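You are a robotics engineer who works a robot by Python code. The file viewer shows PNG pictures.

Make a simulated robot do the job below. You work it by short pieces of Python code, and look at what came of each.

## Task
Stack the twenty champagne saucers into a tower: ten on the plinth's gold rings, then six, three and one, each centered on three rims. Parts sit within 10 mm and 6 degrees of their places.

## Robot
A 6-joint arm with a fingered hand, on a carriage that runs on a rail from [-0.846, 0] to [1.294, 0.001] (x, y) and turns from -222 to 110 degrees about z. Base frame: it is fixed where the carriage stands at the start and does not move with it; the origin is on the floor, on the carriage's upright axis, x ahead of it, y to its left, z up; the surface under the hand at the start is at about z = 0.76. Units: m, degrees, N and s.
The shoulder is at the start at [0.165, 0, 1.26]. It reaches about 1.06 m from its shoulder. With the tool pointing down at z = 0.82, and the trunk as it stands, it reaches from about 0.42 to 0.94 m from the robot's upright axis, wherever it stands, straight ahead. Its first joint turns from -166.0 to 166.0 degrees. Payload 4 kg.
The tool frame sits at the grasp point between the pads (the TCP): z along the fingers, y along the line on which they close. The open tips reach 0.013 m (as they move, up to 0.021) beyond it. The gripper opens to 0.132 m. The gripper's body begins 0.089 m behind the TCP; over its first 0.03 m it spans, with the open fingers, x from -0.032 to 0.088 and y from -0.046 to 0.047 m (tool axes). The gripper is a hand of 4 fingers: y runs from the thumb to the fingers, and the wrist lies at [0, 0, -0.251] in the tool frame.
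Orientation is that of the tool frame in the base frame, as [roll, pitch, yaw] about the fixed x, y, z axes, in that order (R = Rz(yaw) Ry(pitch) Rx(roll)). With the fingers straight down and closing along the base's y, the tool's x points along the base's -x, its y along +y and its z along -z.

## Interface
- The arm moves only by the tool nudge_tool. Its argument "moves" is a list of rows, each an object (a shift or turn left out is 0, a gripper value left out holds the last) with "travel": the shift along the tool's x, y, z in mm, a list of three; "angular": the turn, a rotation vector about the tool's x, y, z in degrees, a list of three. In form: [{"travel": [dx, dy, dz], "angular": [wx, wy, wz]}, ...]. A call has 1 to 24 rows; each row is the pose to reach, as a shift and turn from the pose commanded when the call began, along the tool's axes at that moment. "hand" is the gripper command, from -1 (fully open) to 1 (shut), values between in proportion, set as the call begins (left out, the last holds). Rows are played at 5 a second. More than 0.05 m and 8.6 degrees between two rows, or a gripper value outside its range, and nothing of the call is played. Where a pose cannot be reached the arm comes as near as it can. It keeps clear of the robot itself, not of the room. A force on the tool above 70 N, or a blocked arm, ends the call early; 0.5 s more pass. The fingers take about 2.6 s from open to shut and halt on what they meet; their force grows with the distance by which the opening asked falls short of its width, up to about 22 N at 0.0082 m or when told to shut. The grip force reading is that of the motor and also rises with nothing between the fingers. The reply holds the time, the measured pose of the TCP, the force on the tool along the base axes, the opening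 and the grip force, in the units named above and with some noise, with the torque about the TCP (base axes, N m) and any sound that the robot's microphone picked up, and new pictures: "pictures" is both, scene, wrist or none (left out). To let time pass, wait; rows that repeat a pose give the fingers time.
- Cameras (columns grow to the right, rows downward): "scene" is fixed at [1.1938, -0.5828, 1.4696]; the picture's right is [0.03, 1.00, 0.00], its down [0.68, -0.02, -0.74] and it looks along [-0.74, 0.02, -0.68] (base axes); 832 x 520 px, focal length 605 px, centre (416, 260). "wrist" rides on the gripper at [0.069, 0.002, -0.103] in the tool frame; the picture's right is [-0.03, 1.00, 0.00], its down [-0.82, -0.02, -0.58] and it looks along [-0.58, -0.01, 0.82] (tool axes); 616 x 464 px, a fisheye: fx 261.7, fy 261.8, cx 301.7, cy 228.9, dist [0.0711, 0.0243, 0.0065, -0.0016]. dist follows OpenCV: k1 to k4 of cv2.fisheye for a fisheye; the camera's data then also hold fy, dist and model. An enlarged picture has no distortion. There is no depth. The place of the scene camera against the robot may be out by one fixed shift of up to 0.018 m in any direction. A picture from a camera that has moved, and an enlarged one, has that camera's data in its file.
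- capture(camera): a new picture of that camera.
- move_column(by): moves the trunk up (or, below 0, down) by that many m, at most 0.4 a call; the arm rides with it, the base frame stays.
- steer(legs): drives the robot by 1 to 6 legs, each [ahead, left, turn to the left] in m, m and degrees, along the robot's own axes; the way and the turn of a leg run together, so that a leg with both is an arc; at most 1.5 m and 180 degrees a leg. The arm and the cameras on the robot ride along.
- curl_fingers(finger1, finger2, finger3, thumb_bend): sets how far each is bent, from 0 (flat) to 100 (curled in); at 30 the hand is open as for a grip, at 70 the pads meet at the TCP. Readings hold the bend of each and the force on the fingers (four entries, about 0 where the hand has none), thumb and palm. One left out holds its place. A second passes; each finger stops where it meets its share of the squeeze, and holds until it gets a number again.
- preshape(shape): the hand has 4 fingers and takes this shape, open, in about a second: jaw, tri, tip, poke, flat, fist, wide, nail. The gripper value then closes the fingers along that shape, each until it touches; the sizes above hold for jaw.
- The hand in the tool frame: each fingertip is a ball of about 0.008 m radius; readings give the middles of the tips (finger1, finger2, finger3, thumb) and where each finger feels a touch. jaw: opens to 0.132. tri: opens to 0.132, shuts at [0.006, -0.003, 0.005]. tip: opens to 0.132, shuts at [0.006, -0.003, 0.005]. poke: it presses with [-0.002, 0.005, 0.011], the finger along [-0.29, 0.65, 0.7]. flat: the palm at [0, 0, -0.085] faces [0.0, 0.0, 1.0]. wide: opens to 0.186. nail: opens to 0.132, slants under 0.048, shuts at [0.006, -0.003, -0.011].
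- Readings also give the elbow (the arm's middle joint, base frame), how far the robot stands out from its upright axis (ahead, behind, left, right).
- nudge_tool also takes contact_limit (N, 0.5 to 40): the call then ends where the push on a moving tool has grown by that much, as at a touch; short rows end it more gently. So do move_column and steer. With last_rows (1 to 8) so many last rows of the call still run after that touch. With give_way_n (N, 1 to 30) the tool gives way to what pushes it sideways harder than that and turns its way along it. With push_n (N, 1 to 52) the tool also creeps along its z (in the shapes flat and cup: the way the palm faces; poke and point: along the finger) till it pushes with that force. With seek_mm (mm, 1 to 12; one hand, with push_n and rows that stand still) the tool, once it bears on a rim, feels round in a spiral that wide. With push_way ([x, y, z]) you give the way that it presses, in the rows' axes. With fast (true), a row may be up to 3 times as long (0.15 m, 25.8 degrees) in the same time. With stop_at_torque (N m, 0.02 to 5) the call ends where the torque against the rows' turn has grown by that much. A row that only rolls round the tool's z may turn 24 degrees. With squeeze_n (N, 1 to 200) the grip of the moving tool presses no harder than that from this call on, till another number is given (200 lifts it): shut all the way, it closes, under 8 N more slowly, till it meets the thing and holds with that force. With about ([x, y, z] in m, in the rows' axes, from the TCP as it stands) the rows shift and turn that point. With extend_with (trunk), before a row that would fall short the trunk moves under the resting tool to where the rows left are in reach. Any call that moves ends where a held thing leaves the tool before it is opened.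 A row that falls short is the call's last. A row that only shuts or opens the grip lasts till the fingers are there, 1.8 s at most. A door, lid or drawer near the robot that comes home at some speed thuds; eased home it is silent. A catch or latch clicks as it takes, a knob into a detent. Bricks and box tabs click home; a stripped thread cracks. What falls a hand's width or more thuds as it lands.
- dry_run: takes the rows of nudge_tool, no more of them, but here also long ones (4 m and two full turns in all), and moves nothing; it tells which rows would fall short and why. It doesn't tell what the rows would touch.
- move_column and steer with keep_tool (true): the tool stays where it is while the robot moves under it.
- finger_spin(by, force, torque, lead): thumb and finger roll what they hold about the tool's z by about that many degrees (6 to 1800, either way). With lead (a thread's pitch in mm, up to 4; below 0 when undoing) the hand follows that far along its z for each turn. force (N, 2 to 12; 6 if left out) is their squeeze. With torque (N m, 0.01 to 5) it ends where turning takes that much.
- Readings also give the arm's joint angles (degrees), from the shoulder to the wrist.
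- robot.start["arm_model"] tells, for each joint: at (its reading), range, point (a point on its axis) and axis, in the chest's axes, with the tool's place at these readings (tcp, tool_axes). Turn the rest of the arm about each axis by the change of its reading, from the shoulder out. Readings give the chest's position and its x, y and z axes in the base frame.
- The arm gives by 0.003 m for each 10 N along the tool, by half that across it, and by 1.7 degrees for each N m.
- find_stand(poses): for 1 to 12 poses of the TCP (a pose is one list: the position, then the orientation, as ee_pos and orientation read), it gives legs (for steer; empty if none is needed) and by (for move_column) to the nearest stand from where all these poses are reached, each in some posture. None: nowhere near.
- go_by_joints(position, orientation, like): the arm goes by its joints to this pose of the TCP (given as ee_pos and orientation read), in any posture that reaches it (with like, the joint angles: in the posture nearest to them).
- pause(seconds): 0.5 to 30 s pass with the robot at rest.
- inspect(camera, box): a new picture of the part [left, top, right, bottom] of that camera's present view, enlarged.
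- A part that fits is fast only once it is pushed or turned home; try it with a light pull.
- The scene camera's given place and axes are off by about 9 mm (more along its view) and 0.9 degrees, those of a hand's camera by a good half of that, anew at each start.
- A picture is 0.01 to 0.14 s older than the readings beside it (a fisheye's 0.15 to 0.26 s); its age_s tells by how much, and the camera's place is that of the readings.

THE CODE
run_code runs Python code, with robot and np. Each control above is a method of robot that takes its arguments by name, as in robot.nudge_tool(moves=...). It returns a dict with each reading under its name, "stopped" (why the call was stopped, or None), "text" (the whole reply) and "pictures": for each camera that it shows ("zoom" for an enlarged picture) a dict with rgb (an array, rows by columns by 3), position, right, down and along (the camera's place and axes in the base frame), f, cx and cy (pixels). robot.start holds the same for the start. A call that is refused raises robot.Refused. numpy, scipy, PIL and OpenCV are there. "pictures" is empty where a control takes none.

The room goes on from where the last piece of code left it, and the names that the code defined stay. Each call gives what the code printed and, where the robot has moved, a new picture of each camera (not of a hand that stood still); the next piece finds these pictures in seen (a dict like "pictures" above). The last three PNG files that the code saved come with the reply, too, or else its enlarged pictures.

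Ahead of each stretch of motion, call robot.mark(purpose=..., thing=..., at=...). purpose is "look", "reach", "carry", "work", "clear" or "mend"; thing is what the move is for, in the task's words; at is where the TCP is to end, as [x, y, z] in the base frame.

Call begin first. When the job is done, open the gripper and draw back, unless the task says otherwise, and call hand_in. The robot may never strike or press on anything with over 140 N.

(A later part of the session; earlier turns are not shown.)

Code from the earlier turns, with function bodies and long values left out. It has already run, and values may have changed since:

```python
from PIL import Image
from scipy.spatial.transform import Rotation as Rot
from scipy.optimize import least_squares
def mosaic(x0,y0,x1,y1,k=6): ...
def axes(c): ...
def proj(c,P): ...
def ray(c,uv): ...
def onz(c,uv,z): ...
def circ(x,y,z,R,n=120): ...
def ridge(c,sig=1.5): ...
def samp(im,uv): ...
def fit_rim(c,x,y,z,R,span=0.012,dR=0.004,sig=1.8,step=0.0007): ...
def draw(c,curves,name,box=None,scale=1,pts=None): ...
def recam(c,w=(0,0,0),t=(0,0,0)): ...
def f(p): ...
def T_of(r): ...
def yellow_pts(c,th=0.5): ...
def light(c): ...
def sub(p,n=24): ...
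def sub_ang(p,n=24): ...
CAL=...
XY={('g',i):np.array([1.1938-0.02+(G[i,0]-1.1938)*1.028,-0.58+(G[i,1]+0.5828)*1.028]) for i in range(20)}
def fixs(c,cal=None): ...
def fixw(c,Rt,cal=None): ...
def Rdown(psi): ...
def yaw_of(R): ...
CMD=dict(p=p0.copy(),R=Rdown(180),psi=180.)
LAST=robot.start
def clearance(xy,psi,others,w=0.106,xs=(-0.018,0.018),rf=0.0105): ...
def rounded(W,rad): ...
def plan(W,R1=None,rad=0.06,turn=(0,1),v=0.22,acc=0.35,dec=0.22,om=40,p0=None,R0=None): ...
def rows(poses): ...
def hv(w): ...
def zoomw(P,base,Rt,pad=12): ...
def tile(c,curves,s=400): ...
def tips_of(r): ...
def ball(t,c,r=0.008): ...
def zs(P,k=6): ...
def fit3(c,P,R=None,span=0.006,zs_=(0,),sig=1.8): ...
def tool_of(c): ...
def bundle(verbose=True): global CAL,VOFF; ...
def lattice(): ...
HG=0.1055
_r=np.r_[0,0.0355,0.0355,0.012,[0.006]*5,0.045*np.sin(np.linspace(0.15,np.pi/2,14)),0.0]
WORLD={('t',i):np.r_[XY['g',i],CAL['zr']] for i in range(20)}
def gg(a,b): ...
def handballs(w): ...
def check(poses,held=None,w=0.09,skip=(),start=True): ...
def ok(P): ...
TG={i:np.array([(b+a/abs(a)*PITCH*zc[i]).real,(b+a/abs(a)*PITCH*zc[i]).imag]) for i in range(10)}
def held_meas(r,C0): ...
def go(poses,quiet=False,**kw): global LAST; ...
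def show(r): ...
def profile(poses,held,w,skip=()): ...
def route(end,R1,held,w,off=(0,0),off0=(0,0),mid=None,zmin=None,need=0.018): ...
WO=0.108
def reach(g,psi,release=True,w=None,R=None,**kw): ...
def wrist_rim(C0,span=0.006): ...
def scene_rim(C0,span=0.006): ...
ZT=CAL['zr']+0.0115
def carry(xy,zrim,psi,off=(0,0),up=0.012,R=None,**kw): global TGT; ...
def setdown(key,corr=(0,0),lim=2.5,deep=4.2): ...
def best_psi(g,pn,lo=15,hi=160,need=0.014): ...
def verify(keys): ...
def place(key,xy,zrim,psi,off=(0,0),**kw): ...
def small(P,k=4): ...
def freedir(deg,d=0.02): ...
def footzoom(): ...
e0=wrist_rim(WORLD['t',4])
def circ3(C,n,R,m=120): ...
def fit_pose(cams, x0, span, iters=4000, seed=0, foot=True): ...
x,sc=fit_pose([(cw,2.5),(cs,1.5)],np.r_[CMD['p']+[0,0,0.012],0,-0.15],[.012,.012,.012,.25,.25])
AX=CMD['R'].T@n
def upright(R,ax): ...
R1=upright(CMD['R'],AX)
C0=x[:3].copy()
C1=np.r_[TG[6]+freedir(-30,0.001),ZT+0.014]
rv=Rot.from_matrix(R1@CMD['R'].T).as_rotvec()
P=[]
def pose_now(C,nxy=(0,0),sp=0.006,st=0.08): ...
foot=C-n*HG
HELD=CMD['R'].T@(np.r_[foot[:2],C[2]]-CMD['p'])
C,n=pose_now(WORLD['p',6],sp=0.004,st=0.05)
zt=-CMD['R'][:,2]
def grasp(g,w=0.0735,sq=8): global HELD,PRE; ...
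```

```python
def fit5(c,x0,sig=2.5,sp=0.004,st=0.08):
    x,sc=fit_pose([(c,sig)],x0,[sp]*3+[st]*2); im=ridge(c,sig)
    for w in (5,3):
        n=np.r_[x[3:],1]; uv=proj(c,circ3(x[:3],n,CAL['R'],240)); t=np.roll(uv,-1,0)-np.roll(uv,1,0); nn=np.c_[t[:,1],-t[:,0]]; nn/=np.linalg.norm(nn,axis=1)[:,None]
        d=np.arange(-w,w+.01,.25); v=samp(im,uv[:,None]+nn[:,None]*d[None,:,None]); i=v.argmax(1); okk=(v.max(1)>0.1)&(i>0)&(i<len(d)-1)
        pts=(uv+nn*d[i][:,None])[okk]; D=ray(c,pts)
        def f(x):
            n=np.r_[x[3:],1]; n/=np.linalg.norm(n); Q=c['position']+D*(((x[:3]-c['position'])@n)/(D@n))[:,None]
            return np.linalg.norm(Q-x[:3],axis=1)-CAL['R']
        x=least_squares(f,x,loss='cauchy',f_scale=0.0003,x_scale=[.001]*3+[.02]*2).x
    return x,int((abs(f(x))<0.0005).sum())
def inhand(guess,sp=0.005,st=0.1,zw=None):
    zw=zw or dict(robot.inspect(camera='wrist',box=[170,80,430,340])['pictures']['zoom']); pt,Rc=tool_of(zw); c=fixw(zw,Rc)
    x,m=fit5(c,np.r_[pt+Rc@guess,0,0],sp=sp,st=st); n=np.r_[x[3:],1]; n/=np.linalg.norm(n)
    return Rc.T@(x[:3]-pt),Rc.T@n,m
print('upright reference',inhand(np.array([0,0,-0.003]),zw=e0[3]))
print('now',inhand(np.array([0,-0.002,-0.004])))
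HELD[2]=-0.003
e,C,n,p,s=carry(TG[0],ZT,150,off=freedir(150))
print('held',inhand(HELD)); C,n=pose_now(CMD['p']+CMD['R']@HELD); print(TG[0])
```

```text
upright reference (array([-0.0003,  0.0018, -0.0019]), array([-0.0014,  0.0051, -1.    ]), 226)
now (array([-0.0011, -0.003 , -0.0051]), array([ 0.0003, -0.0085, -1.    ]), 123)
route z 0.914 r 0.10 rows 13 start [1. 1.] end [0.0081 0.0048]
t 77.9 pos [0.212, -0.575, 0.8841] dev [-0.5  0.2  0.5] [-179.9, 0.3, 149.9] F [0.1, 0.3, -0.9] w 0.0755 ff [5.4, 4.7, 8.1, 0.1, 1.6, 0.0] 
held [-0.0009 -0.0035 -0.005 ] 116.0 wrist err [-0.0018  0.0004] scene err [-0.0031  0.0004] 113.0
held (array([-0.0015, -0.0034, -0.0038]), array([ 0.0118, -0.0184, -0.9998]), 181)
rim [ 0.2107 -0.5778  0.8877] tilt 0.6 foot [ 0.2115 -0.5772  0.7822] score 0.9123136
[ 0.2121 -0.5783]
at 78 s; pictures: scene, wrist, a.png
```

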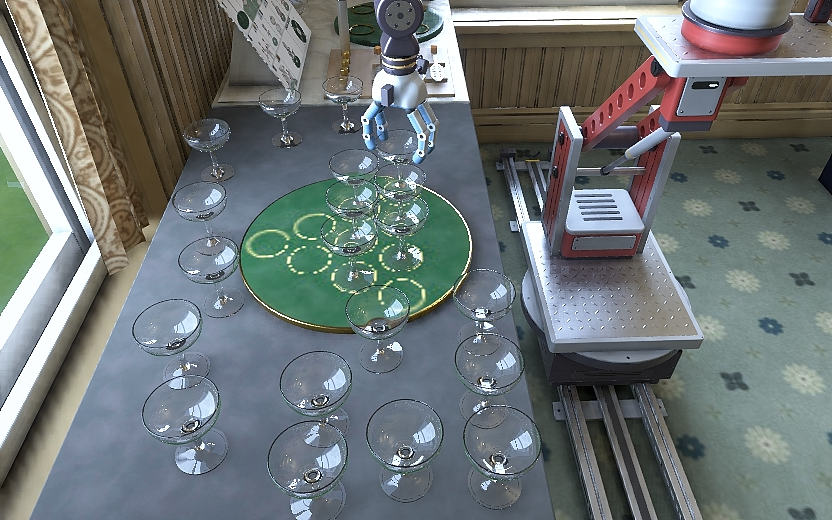

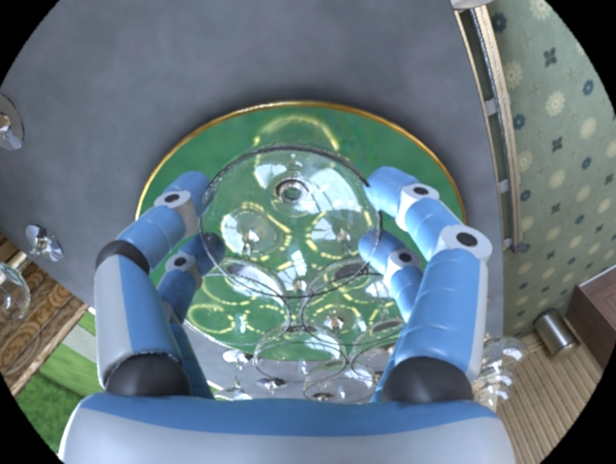

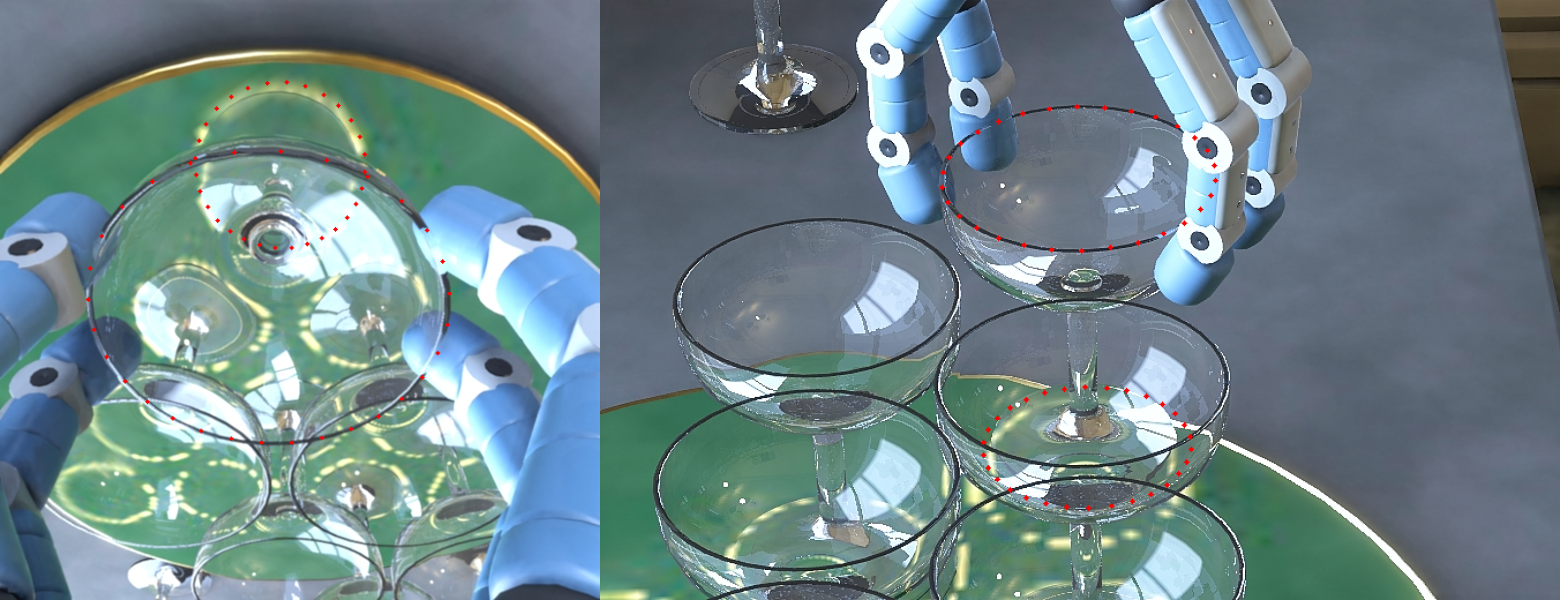

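```python
AX0=np.array([-0.0014,0.0051,0])
setdown(('p',0),corr=(0.0005,-0.001))
reach(3,best_psi(3,30,hi=135)); verify([('p',0),('p',1),('p',4)]); small([0.353,-0.66,0.83])
```

```text
t 80.2 pos [0.2126, -0.5773, 0.8713] dev [-0.4 -1.1  0. ] [-179.9, 0.3, 149.9] F [-0.6, 0.3, 0.5] w 0.0767 ff [3.7, 3.1, 5.9, 0.0, 0.0, 0.1] stopped in row 9: 
touch at -0.3 mm from the expected height
glass 3 psi 90 clear 0.059
route z 0.911 r 0.10 rows 14 start [0.0064 1.    ] end [0.0085 1.    ]
t 84.7 pos [-0.0731, -0.7007, 0.8596] dev [-0.2 -1.  -0.7] [-179.8, 0.0, 90.1] F [0.5, 0.4, -0.5] w 0.1069 ff [0.0, 0.1, 0.0, 0.1, 0.0, 0.0] 
('p', 0) err vs target [-1.5 -1.4] R 0.0441 n 180
('p', 1) err vs target [-0. -0.] R 0.0441 n 177
('p', 4) err vs target [ 0. -0.] R 0.0441 n 178
at 85 s; pictures: scene, wrist, a.png
```

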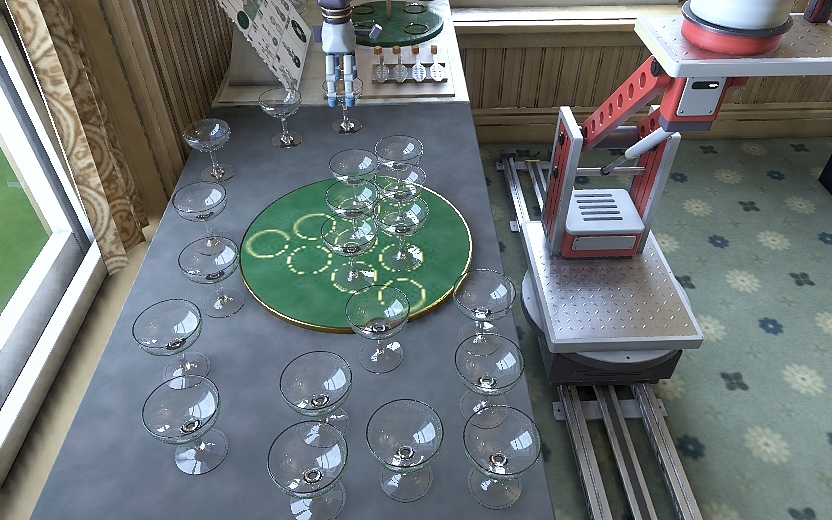

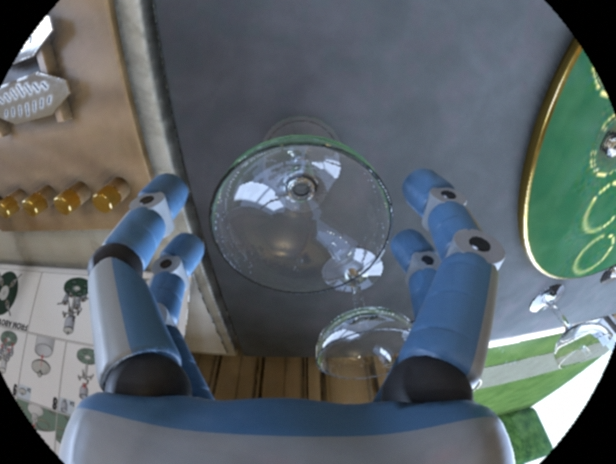

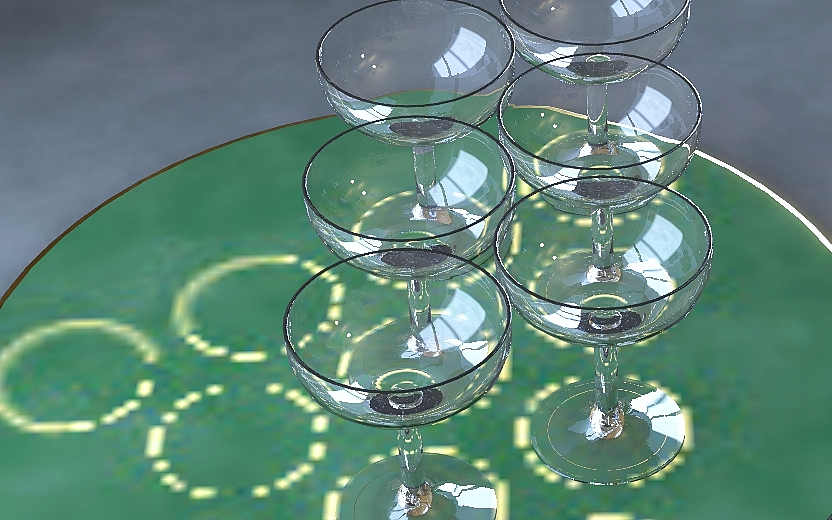

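```python
def place(key,xy,zrim,psi,off=(0,0),**kw):
    e,C,n,p,s=carry(xy,zrim,psi,off=off,**kw)
    h,ax,m=inhand(HELD); tilt=np.degrees(np.arccos((CMD['R']@(ax-AX0))[2]/np.linalg.norm(ax-AX0))); print('in hand',h,ax,m,'tilt %.1f'%tilt)
    ew=C[:2]-xy; es=p[:2]-xy
    if n<50: ew=es
    if p[3]<50: es=ew
    err=np.array([0.7*ew[0]+0.3*es[0],0.3*ew[1]+0.7*es[1]])
    assert np.hypot(*err)<0.0045 and np.hypot(*(ew-es))<0.0045 and abs(e[2]+0.0035)<0.0035 and tilt<2.5 and LAST['grip_width']>0.071,'check'
    return setdown(key,corr=-err)
grasp(3,w=0.073); place(('p',7),TG[7]+[-0.0007,0],ZT,90,off=freedir(-90))
for g in (0,1,9): print(g,XY['g',g])
print(robot.find_stand(poses=[[*XY['g',i],0.86,180,0,90] for i in (0,1,9)])['text'])
```

```text
before grip [-0.0003  0.0015 -0.0019] 168.0
t 86.2 pos [-0.073, -0.7006, 0.8593] dev [-0.1 -0.9 -1. ] [-179.8, 0.0, 90.1] F [-0.4, -0.8, -0.2] w 0.0766 ff [5.4, 4.6, 8.2, 0.0, 1.7, 0.0] 
gripped [-0.0009 -0.0032 -0.0026] 140.0 tips mean [ 0.0002 -0.0014  0.0055] gf 8.0 [[0.0175, 0.038, 0.0058], [-0.016, 0.0385, 0.0046], [-0.0187, -0.0421, 0.0045], [0.0164, -0.0412, 0.0008]]
route z 0.914 r 0.10 rows 15 start [0.0588 0.053 ] end [0.0068 0.005 ]
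t 89.7 pos [0.3083, -0.7415, 0.8829] dev [ 0.  -1.1 -0.9] [179.8, 0.0, 90.1] F [0.0, 0.0, -1.7] w 0.0765 ff [5.2, 4.6, 8.1, 0.0, 1.8, 0.0] 
held [-0.0002 -0.0031 -0.0034] 97.0 wrist err [-0.0013  0.0009] scene err [-0.0015 -0.0006] 87.0
in hand [-0.0003 -0.003  -0.0029] [ 0.0021  0.0209 -0.9998] 143 tilt 0.9
t 91.8 pos [0.3096, -0.741, 0.8712] dev [-0.  -0.7  0. ] [179.8, 0.0, 90.1] F [0.1, 0.6, 0.5] w 0.0761 ff [5.3, 4.7, 8.1, 0.0, 1.6, 0.0] stopped in row 8: 
touch at -0.6 mm from the expected height
0 [ 0.1098 -0.9608]
1 [-0.0185 -0.8315]
9 [ 0.3341 -0.9238]
legs: [[0.0, 0.0, -60.0]]
by: -0.2
at 92 s; pictures: scene, wrist, 194_zoom.png, 195_zoom.png, 196_zoom.png
```

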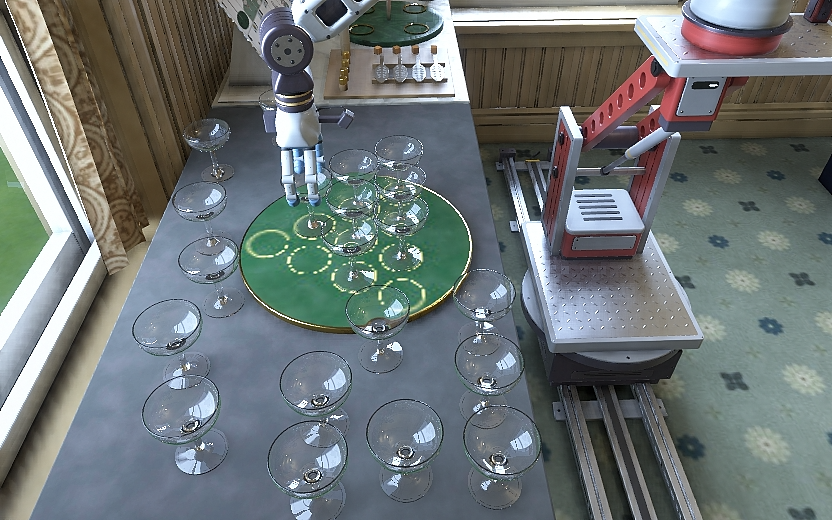

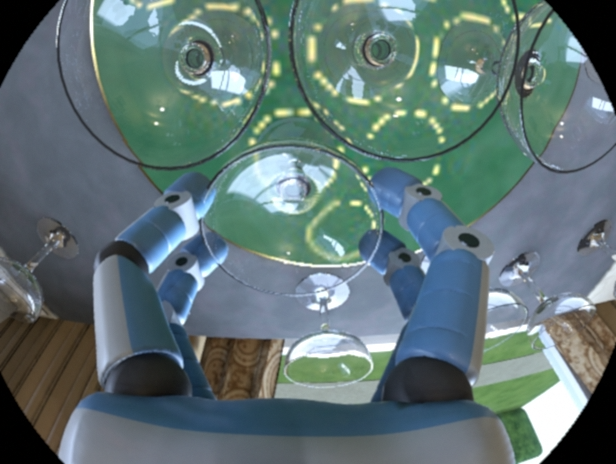

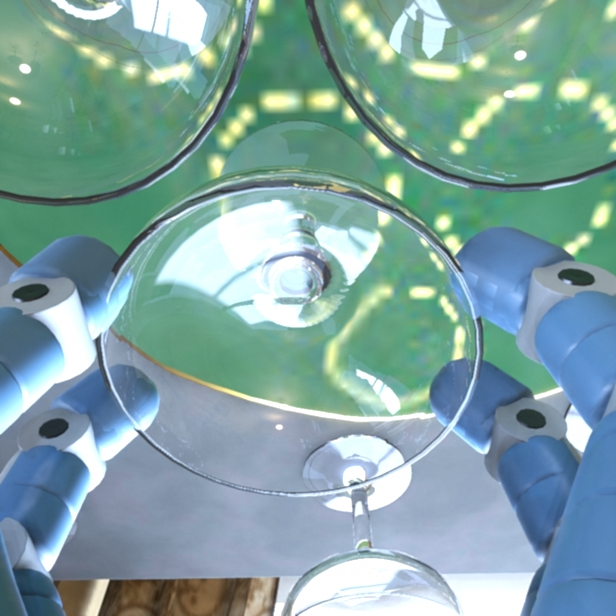

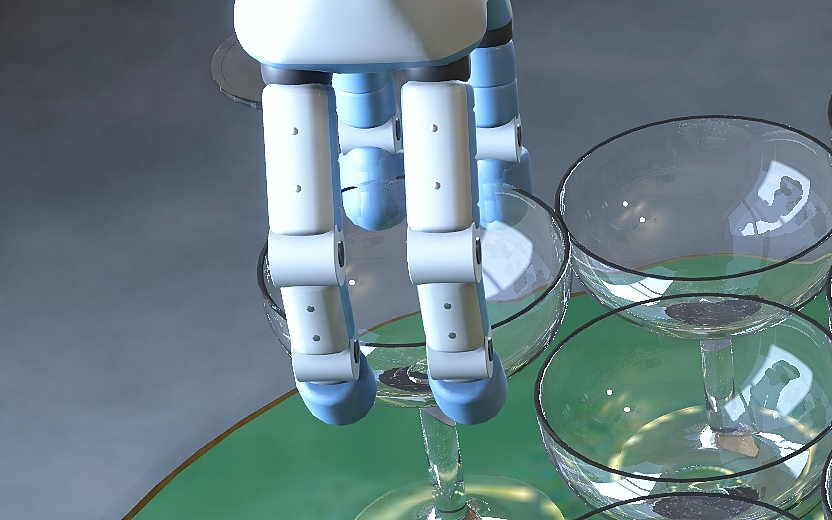

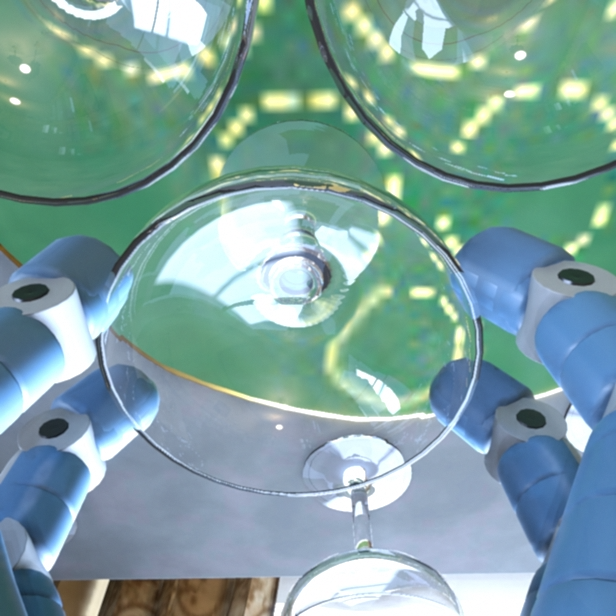

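```python
robot.mark(purpose='clear',thing='champagne saucer',at=[0.315,-0.755,0.935])
go([(CMD['p'],CMD['R'])],hand=hv(WO),quiet=True)
P=plan([CMD['p']+[0,0,0.05],[0.315,-0.755,0.935]],rad=0.02); print(check(P,None,WO)); assert ok(P); go(P)
verify([('p',7),('p',4),('p',5)])
robot.mark(purpose='reach',thing='champagne saucer',at=[0.315,-0.755,0.935])
r=robot.steer(legs=[[0,0,-90],[0,0.34,0]],keep_tool=True); print(r['text'])
```

```text
[(0.0046, ('p', 7), 0), (9, None, None)]
t 95.2 pos [0.315, -0.7553, 0.9359] dev [ 0.  -0.3  0.9] [179.8, 0.0, 90.1] F [0.1, -0.3, -0.2] w 0.108 ff [0.0, 0.1, 0.0, 0.0, 0.0, 0.1] 
('p', 7) err vs target [ 0.4 -0.9] R 0.0441 n 150
('p', 4) err vs target [-0. -0.] R 0.0441 n 178
('p', 5) err vs target [-0. -0.] R 0.0441 n 174
time_s: 115.2
ee_pos: [0.3121, -0.7552, 0.9361]
orientation: [179.9, 0.0, 90.0]
wrist_force: [-0.1, -0.4, 0.0]
moment: [0.01, -0.02, -0.02]
grip_width: 0.108
grip_force: 0.0
shape: jaw
bend: [37.0, 38.0, 37.0, 38.0]
finger forces: [0.1, 0.1, 0.0, 0.1, 0.0, 0.1]
fingertips: [[0.0179, 0.0623, 0.006], [-0.0184, 0.0606, 0.0054], [-0.0179, -0.0621, 0.0051], [0.0174, -0.0623, 0.0047]]
joint angles: [1.9, 52.4, 0.0, 96.1, 0.1, 31.5, -92.6]
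elbow: [0.3212, -0.5247, 1.4869]
trunk travel left (down, up): [-0.574, 0.054]
robot x, y, heading: [0.3357, -0.0021, -90.8]
stands out: [0.807, 0.3, 1.186, 1.417]
chest position: [0.3388, -0.1642, 1.2588]
chest axes: [[-0.0107, -0.9999, 0.0], [0.9999, -0.0107, 0.0], [0.0, 0.0, 1.0]]
at 115 s; pictures: scene, wrist, 203_zoom.png, 204_zoom.png, 205_zoom.png
```

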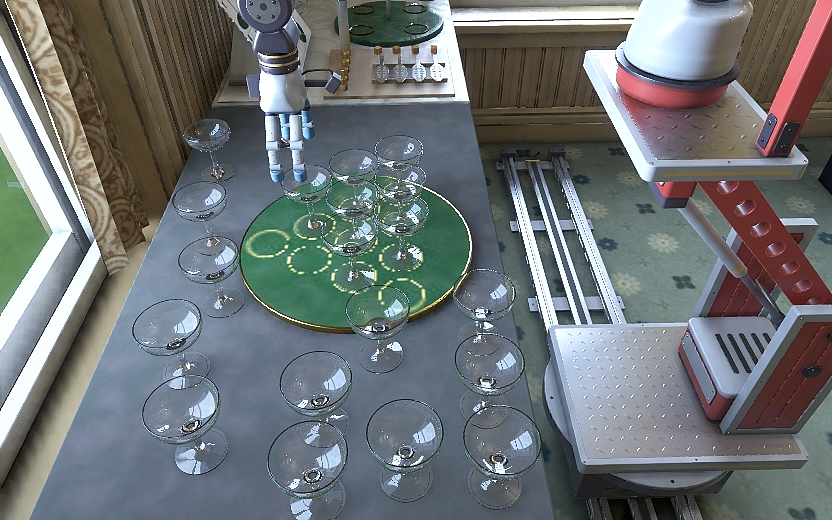

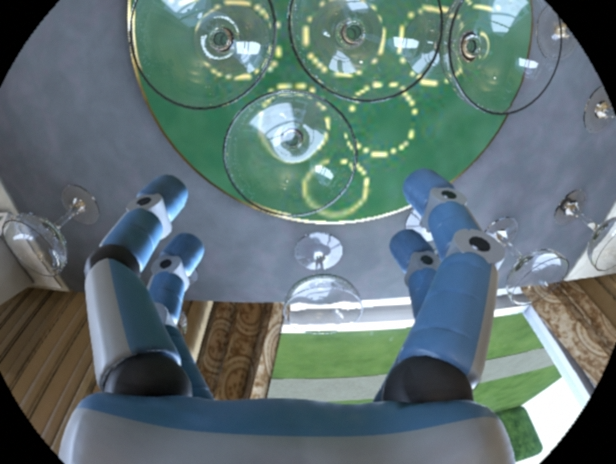

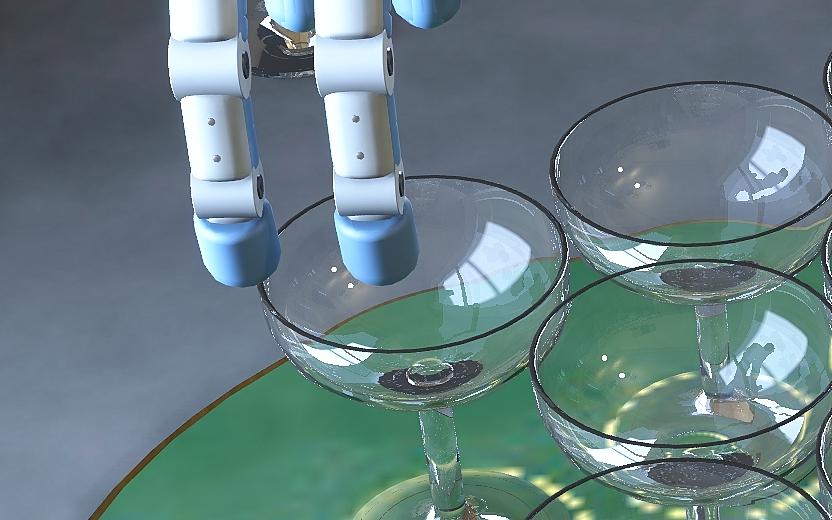

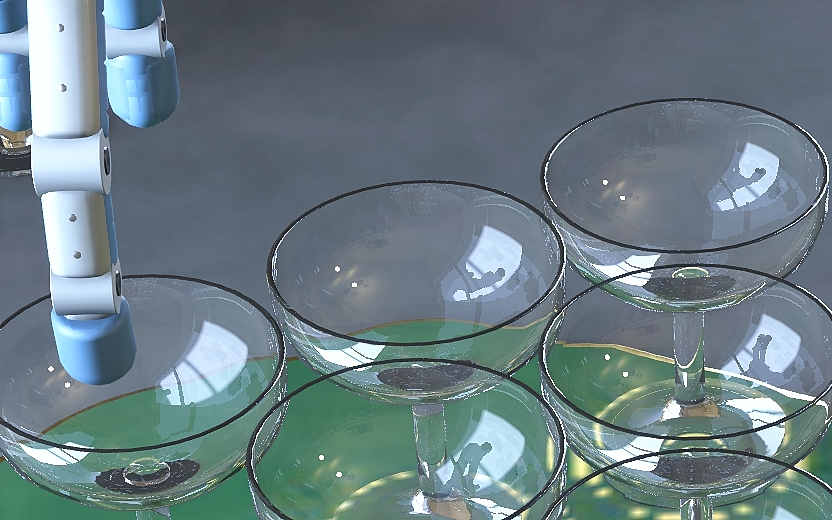

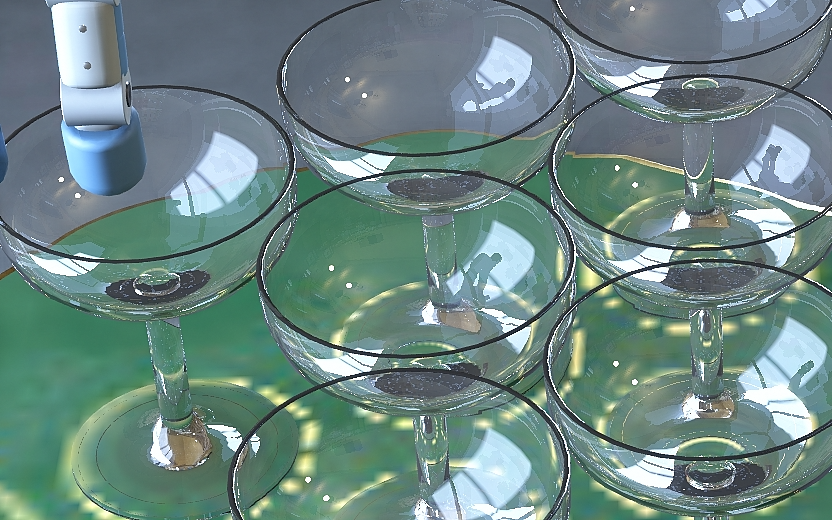

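```python
r=robot.move_column(by=-0.12,keep_tool=True); print(r['text']); LAST=r
def wrist_check(keys,quiet=False):
    base=dict(robot.capture(camera='wrist')['pictures']['wrist']); Rt=tool_of(base)[1]; E=[]
    for k in keys:
        z=zoomw(circ(*WORLD[k],CAL['R']),base,Rt); c=fixw(z,Rt)
        p,pts=fit_rim(c,*WORLD[k],CAL['R'],span=0.009,dR=0.002,sig=2.0); C=c['position']+(np.r_[p[:2],WORLD[k][2]]-c['position'])*CAL['R']/p[2]
        if not quiet: print(k,((p[:2]-WORLD[k][:2])*1000).round(1),((C-WORLD[k])*1000).round(1),p[3])
        if p[3]>60: E.append(C-WORLD[k])
    return np.array(E),tool_of(base)[0]
print(wrist_check([('p',7),('p',5),('p',4),('t',9)]))
z=zs(np.array(r['ee_pos'])); draw(fixs(z),[tips_of(r)]+[circ(*t,0.008,12) for t in tips_of(r)],'a.png')
```

```text
time_s: 117.6
ee_pos: [0.3122, -0.7551, 0.9366]
orientation: [179.9, 0.0, 90.0]
wrist_force: [0.1, -0.7, 0.1]
moment: [-0.02, 0.0, 0.01]
grip_width: 0.108
grip_force: 0.1
shape: jaw
bend: [37.0, 38.0, 37.0, 38.0]
finger forces: [0.0, 0.1, 0.0, 0.0, 0.0, 0.0]
fingertips: [[0.0179, 0.0623, 0.006], [-0.0184, 0.0606, 0.0054], [-0.0179, -0.0621, 0.0051], [0.0174, -0.0623, 0.0047]]
joint angles: [2.2, 32.0, 0.0, 114.6, 0.1, 33.4, -92.9]
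elbow: [0.3239, -0.5154, 1.4794]
trunk travel left (down, up): [-0.454, 0.174]
robot x, y, heading: [0.3357, -0.0022, -90.8]
stands out: [0.807, 0.3, 1.186, 1.417]
chest position: [0.3363, -0.2578, 1.1405]
chest axes: [[-0.0107, -0.9999, 0.0], [0.9999, -0.0107, 0.0], [0.0, 0.0, 1.0]]
('p', 7) [-0.9  2.7] [-1.   2.  -1.9] 137.0
('p', 5) [-0.8  1.9] [-0.4  2.1 -1.5] 120.0
('p', 4) [0.1 1.8] [-0.6  2.  -2. ] 132.0
('t', 9) [-1.9  4.9] [-1.7  1.9 -2.1] 116.0
(array([[-0.001 ,  0.002 , -0.0019],
       [-0.0004,  0.0021, -0.0015],
       [-0.0006,  0.002 , -0.002 ],
       [-0.0017,  0.0019, -0.0021]]), array([ 0.3101, -0.7532,  0.9355]))
at 118 s; pictures: scene, wrist, a.png
```

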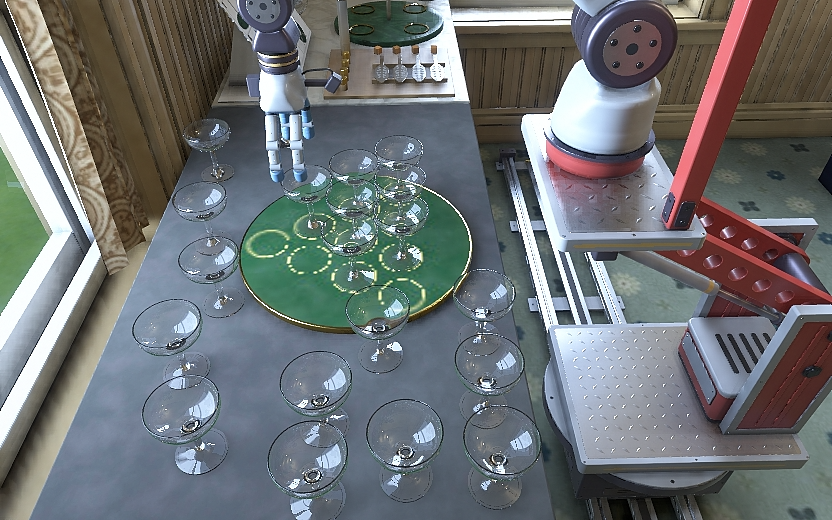

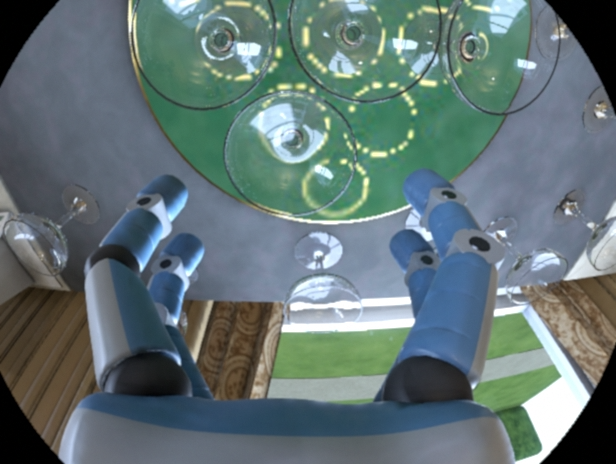

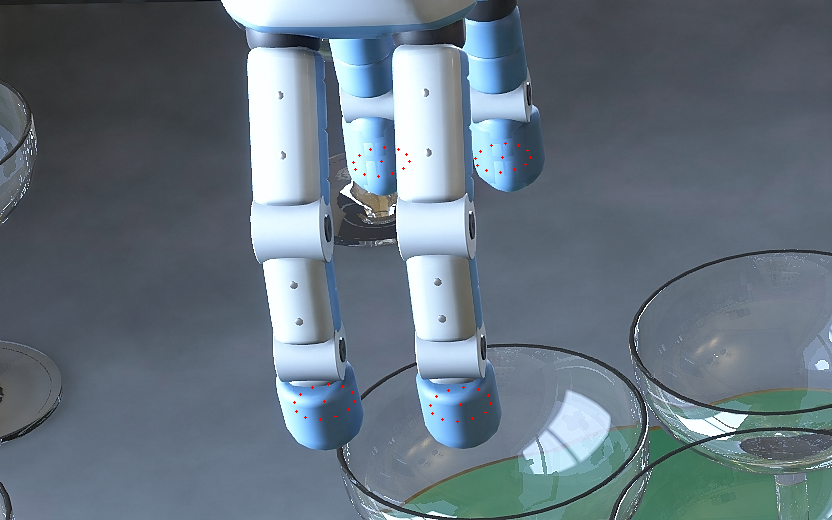

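```python
CMD['p']=np.array([0.3117,-0.7552,0.9366]); CMD['R']=Rdown(90); DEV=[]
end=np.r_[XY['g',9]-Rdown(120)[:2,0]*0.012,0.905]
robot.mark(purpose='reach',thing='champagne saucer',at=[float(end[0]),float(end[1]),0.86])
r=robot.preshape(shape='tip'); print(r['fingertips'],r['grip_width'],r['bend'])
P=plan([np.r_[end[:2],0.94],end],Rdown(120),rad=[(0.1,0.03)]); assert ok(P)
r=go(P,hand=hv(0.108)); print(r['fingertips'],r['bend'])
z=zs(np.array(r['ee_pos'])); draw(fixs(z),[tips_of(r)]+[circ(*t,0.008,12) for t in tips_of(r)],'a.png')
```

```text
[[0.0176, 0.0744, 0.0045], [-0.0177, 0.074, 0.0052], [-0.0177, -0.0742, 0.0062], [0.018, -0.0738, 0.0063]] 0.1317 [30.0, 30.0, 30.0, 30.0]
t 120.6 pos [0.3402, -0.9337, 0.9033] dev [ 0.1  0.4 -1.7] [-179.8, -0.1, 120.0] F [0.4, 0.2, -0.2] w 0.1071 ff [0.1, 0.0, 0.0, 0.0, 0.0, 0.0] 
[[0.0184, 0.0623, 0.0047], [-0.0183, 0.0623, 0.0045], [-0.0184, -0.0618, 0.0064], [0.0184, -0.0618, 0.0053]] [38.0, 37.0, 37.0, 38.0]
at 121 s; pictures: scene, wrist, a.png
```

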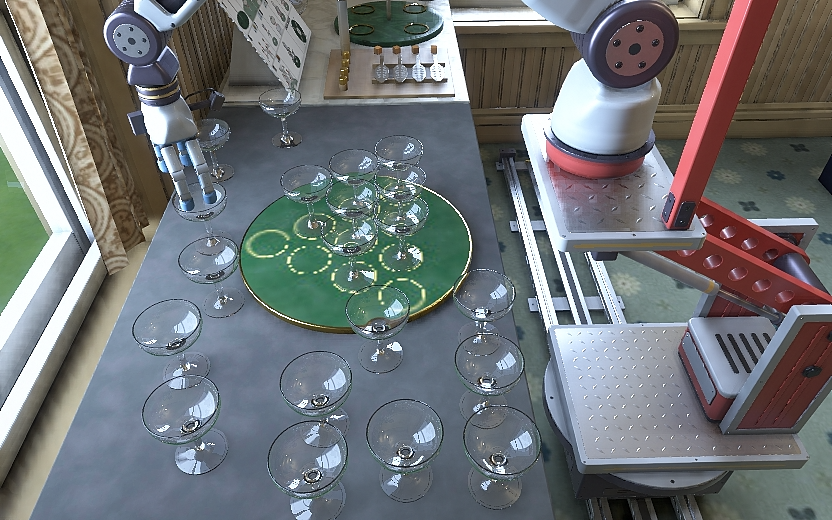

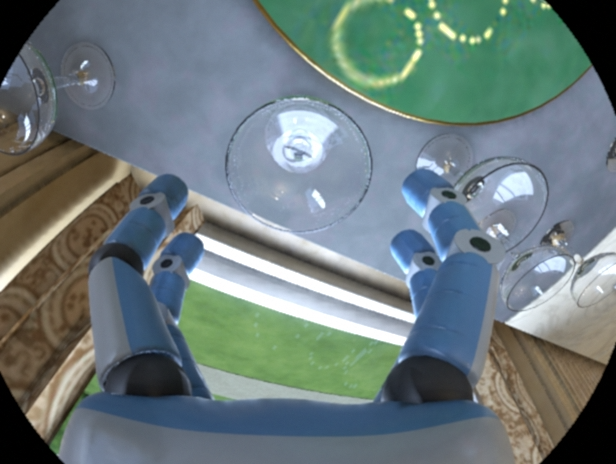

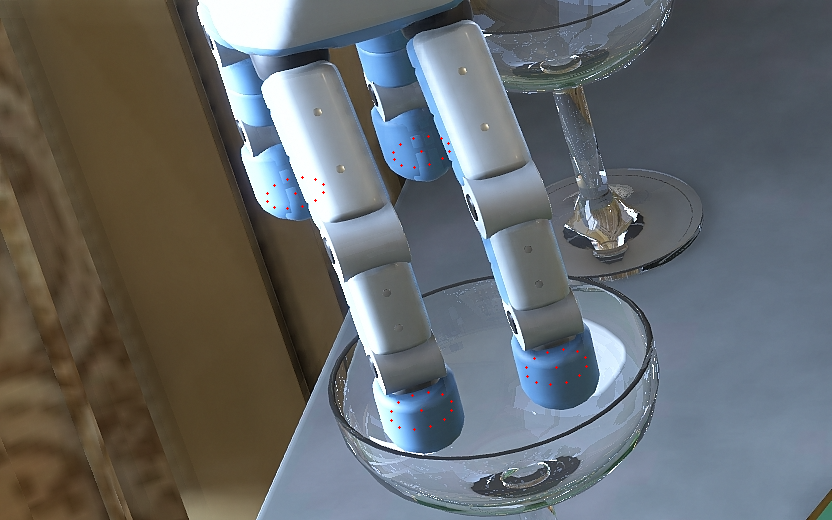

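```python
print(wrist_check([('t',9)]))
end=np.r_[XY['g',9]-Rdown(120)[:2,0]*0.0195,0.861]
P=plan([np.r_[end[:2],0.885],end],rad=0.015,v=0.1); print(check(P,None,0.106))
robot.mark(purpose='reach',thing='champagne saucer',at=[float(a) for a in end])
r=go(P)
def wrist_rim(C0,span=0.006,box=[170,60,430,320]):
    zw=dict(robot.inspect(camera='wrist',box=box)['pictures']['zoom']); pt,Rc=tool_of(zw); c=fixw(zw,Rc)
    p,C,pts=fit3(c,C0,sig=2.5,span=span); return Rc.T@(C-pt),C,p[3],zw,pts
e9=wrist_rim(WORLD['t',9]); print(e9[:3]); REF9=inhand(e9[0],zw=e9[3]); print(REF9)
c=fixw(e9[3],tool_of(e9[3])[1]); draw(c,[circ(*e9[1],CAL['R'],30)],'a.png')
```

```text
('t', 9) [0.6 2.8] [ 1.2  1.6 -2.9] 143.0
(array([[ 0.0012,  0.0016, -0.0029]]), array([ 0.3404, -0.9326,  0.903 ]))
[(0.0056, ('t', 9), 3), (9, None, None)]
t 122.1 pos [0.3435, -0.9409, 0.8613] dev [-0.3 -0.3  0.3] [-179.8, 0.0, 119.8] F [-0.3, -0.3, 0.2] w 0.1071 ff [0.1, 0.1, 0.0, 0.0, 0.0, 0.1] 
(array([ 0.0195,  0.0005, -0.0058]), array([ 0.3344, -0.9228,  0.8651]), np.float64(89.0))
(array([ 0.0196,  0.0011, -0.0041]), array([ 0.0405,  0.0273, -0.9988]), 179)
at 122 s; pictures: scene, wrist, a.png
```

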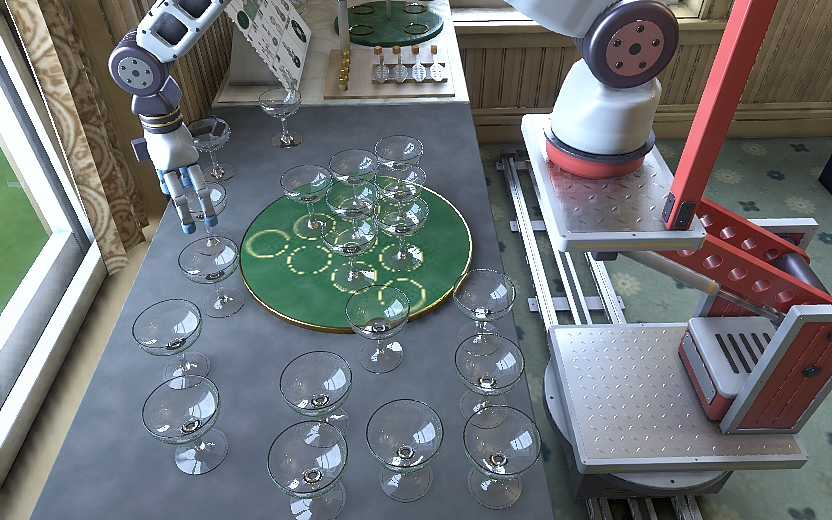

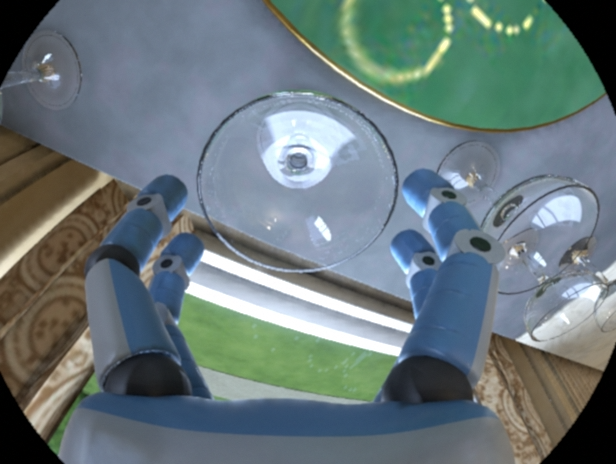

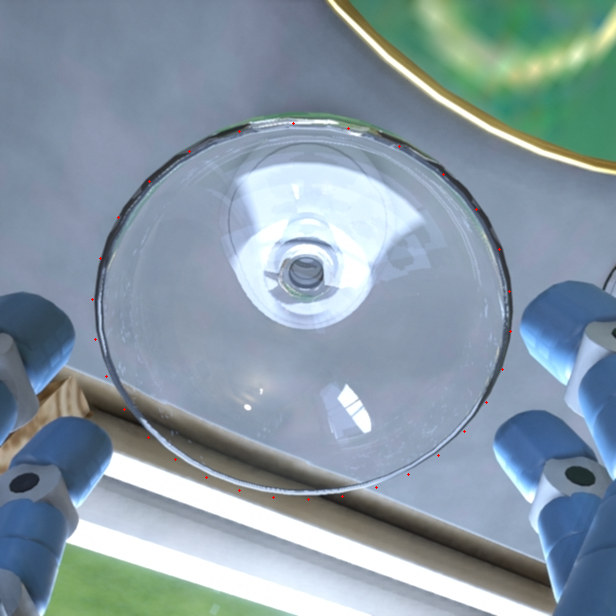

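```python
robot.mark(purpose='reach',thing='champagne saucer',at=[float(a) for a in CMD['p']])
r=robot.curl_fingers(finger1=47,thumb_bend=47); print(r['text'])
zw=dict(robot.inspect(camera='wrist',box=[170,60,430,320])['pictures']['zoom'])
z=zs(WORLD['t',9]-[0,0,0.03]); Image.fromarray(np.hstack([zw['rgb'][48:568],z['rgb']])).save('a.png')
```

```text
time_s: 123.4
ee_pos: [0.3436, -0.9407, 0.861]
orientation: [-179.8, 0.1, 119.8]
wrist_force: [-0.2, -0.4, -0.3]
mean force: [0.36, 0.01, -0.07]
moment: [0.01, 0.02, 0.04]
grip_width: 0.0858
grip_force: 0.2
shape: fingers
bend: [44.0, 37.0, 37.0, 41.0]
finger forces: [0.7, 0.0, 0.0, 0.0, 0.3, 0.0]
fingertips: [[0.0182, 0.0503, 0.0058], [-0.0183, 0.0623, 0.0045], [-0.0184, -0.0618, 0.0064], [0.0178, -0.0509, 0.006]]
touch: [[0.0168, 0.0437, 0.0066], -, -, [0.0201, -0.0422, 0.0058]]
joint angles: [-1.3, 57.5, 0.0, 75.0, -0.2, 47.5, -119.1]
elbow: [0.3409, -0.6366, 1.3373]
trunk travel left (down, up): [-0.454, 0.174]
robot x, y, heading: [0.3358, -0.0022, -90.8]
stands out: [1.003, 0.3, 1.186, 1.417]
chest position: [0.3363, -0.2578, 1.1405]
chest axes: [[-0.0107, -0.9999, 0.0], [0.9999, -0.0107, 0.0], [0.0, 0.0, 1.0]]
at 123 s; pictures: scene, wrist, a.png
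```

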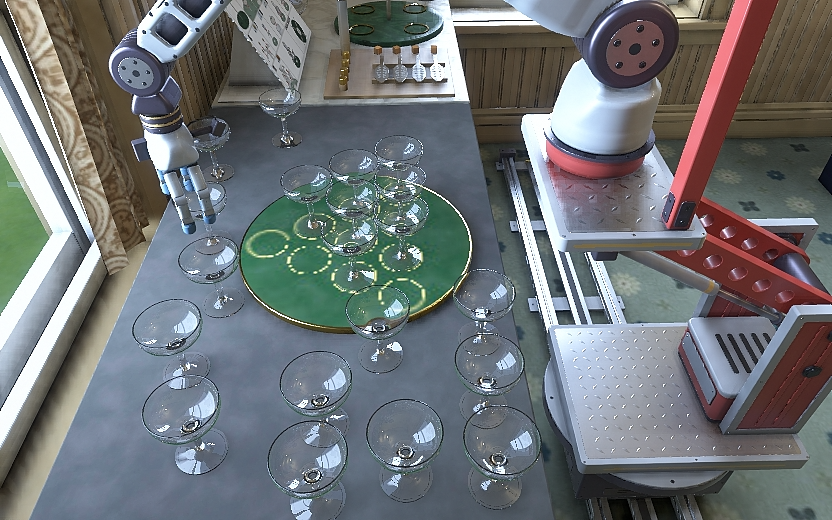

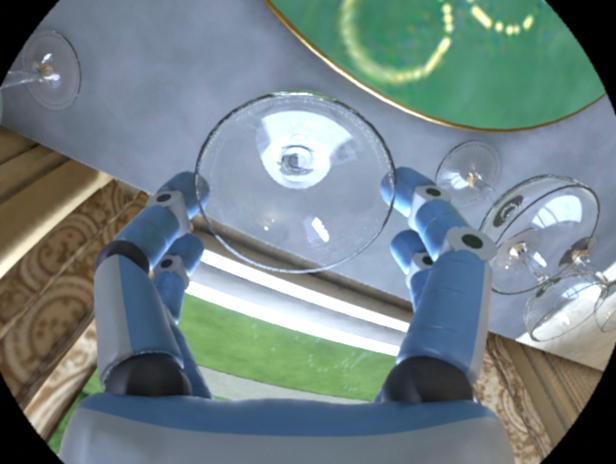

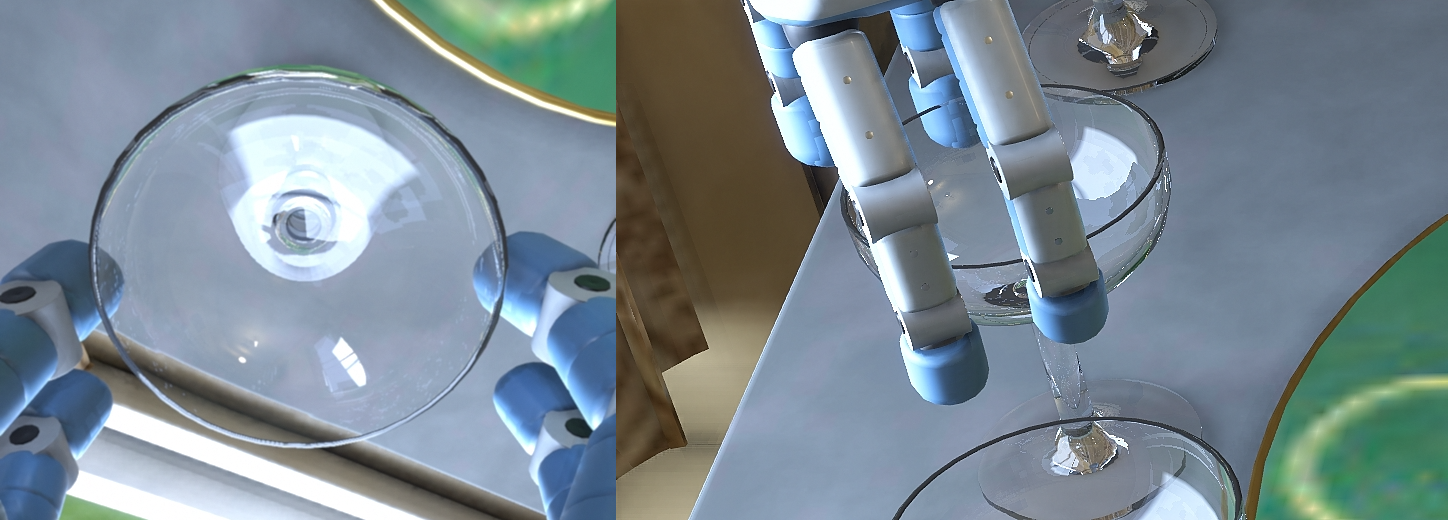

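```python
r=robot.pause(seconds=0.8)
def fs(r): print({k:r.get(k) for k in('grip_width','grip_force','bend','finger forces','fingertips','touch','wrist_force')})
fs(r)
if min(r['finger forces'][0],r['finger forces'][4])<2.5:
    r=robot.curl_fingers(finger1=50,thumb_bend=48); fs(r)
```

```text
{'grip_width': 0.0838, 'grip_force': 2.4, 'bend': [44.0, 37.0, 37.0, 42.0], 'finger forces': [2.0, 0.0, 0.0, 0.0, 2.3, 0.0], 'fingertips': [[0.0182, 0.0503, 0.0058], [-0.0183, 0.0623, 0.0045], [-0.0184, -0.0618, 0.0064], [0.0174, -0.0493, 0.0061]], 'touch': [[0.0172, 0.0437, 0.0065], None, None, [0.0199, -0.0416, 0.0048]], 'wrist_force': [-0.6, -0.4, 0.8]}
{'grip_width': 0.0833, 'grip_force': 3.0, 'bend': [44.0, 37.0, 37.0, 42.0], 'finger forces': [2.9, 0.1, 0.1, 0.0, 3.0, 0.0], 'fingertips': [[0.0182, 0.0503, 0.0058], [-0.0183, 0.0623, 0.0045], [-0.0184, -0.0618, 0.0064], [0.0188, -0.0483, 0.0061]], 'touch': [[0.0161, 0.0438, 0.005], None, None, [0.0196, -0.0415, 0.005]], 'wrist_force': [-0.1, -0.4, 0.2]}
at 125 s; pictures: scene, wrist
```

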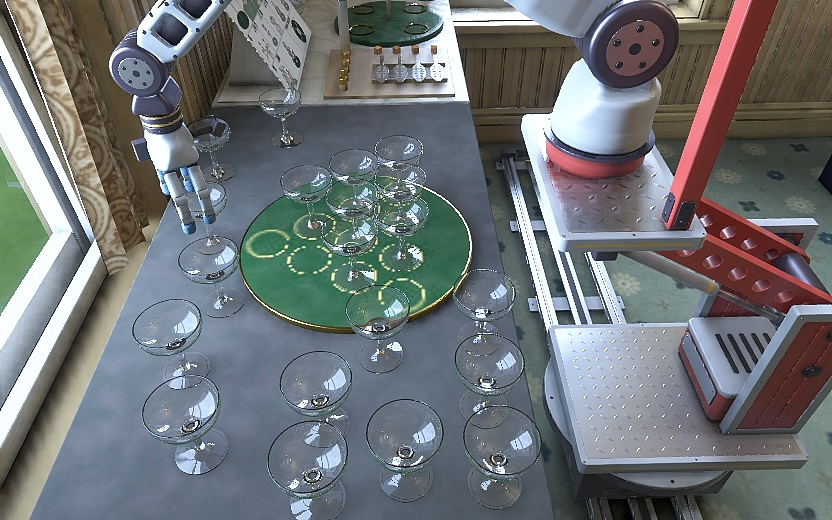

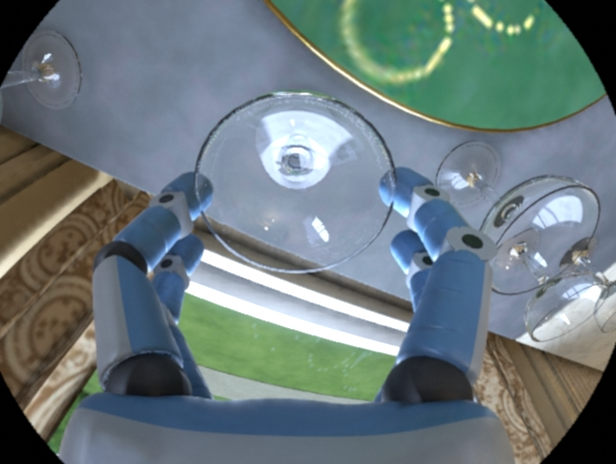

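```python
za=dict(robot.inspect(camera='wrist',box=[170,60,430,320])['pictures']['zoom'])
robot.mark(purpose='carry',thing='champagne saucer',at=[0.411,-0.761,0.872])
r=go([(CMD['p']+[0,0,d],CMD['R']) for d in (0.002,0.006,0.010)]); fs(r)
zb=dict(robot.inspect(camera='wrist',box=[170,60,430,320])['pictures']['zoom'])
z=zs(WORLD['t',9]-[0,0,0.03]); Image.fromarray(np.hstack([za['rgb'][48:568],zb['rgb'][48:568],z['rgb'][:,150:700]])).save('a.png')
print(inhand(np.array([0.02,0.0,-0.002]),sp=0.002,st=0.05,zw=za),inhand(np.array([0.02,0.0,-0.002]),sp=0.002,st=0.05,zw=zb))
```

```text
t 126.2 pos [0.3447, -0.9415, 0.8716] dev [ 0.9 -0.9  0.6] [-179.8, 0.1, 119.8] F [-0.1, 0.3, -1.0] w 0.0833 ff [3.0, 0.0, 0.0, 0.0, 3.0, 0.0] 
{'grip_width': 0.0833, 'grip_force': 2.7, 'bend': [44.0, 37.0, 37.0, 42.0], 'finger forces': [3.0, 0.0, 0.0, 0.0, 3.0, 0.0], 'fingertips': [[0.0182, 0.0503, 0.0058], [-0.0183, 0.0623, 0.0045], [-0.0184, -0.0618, 0.0064], [0.0188, -0.0483, 0.0061]], 'touch': [[0.0166, 0.044, 0.0064], None, None, [0.0204, -0.0419, 0.0046]], 'wrist_force': [-0.1, 0.3, -1.0]}
(array([ 0.0197, -0.0002, -0.0047]), array([ 0.0363,  0.0178, -0.9992]), 166) (array([ 0.0198, -0.0002, -0.0044]), array([ 0.0569,  0.0134, -0.9983]), 141)
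at 126 s; pictures: scene, wrist, a.png
```

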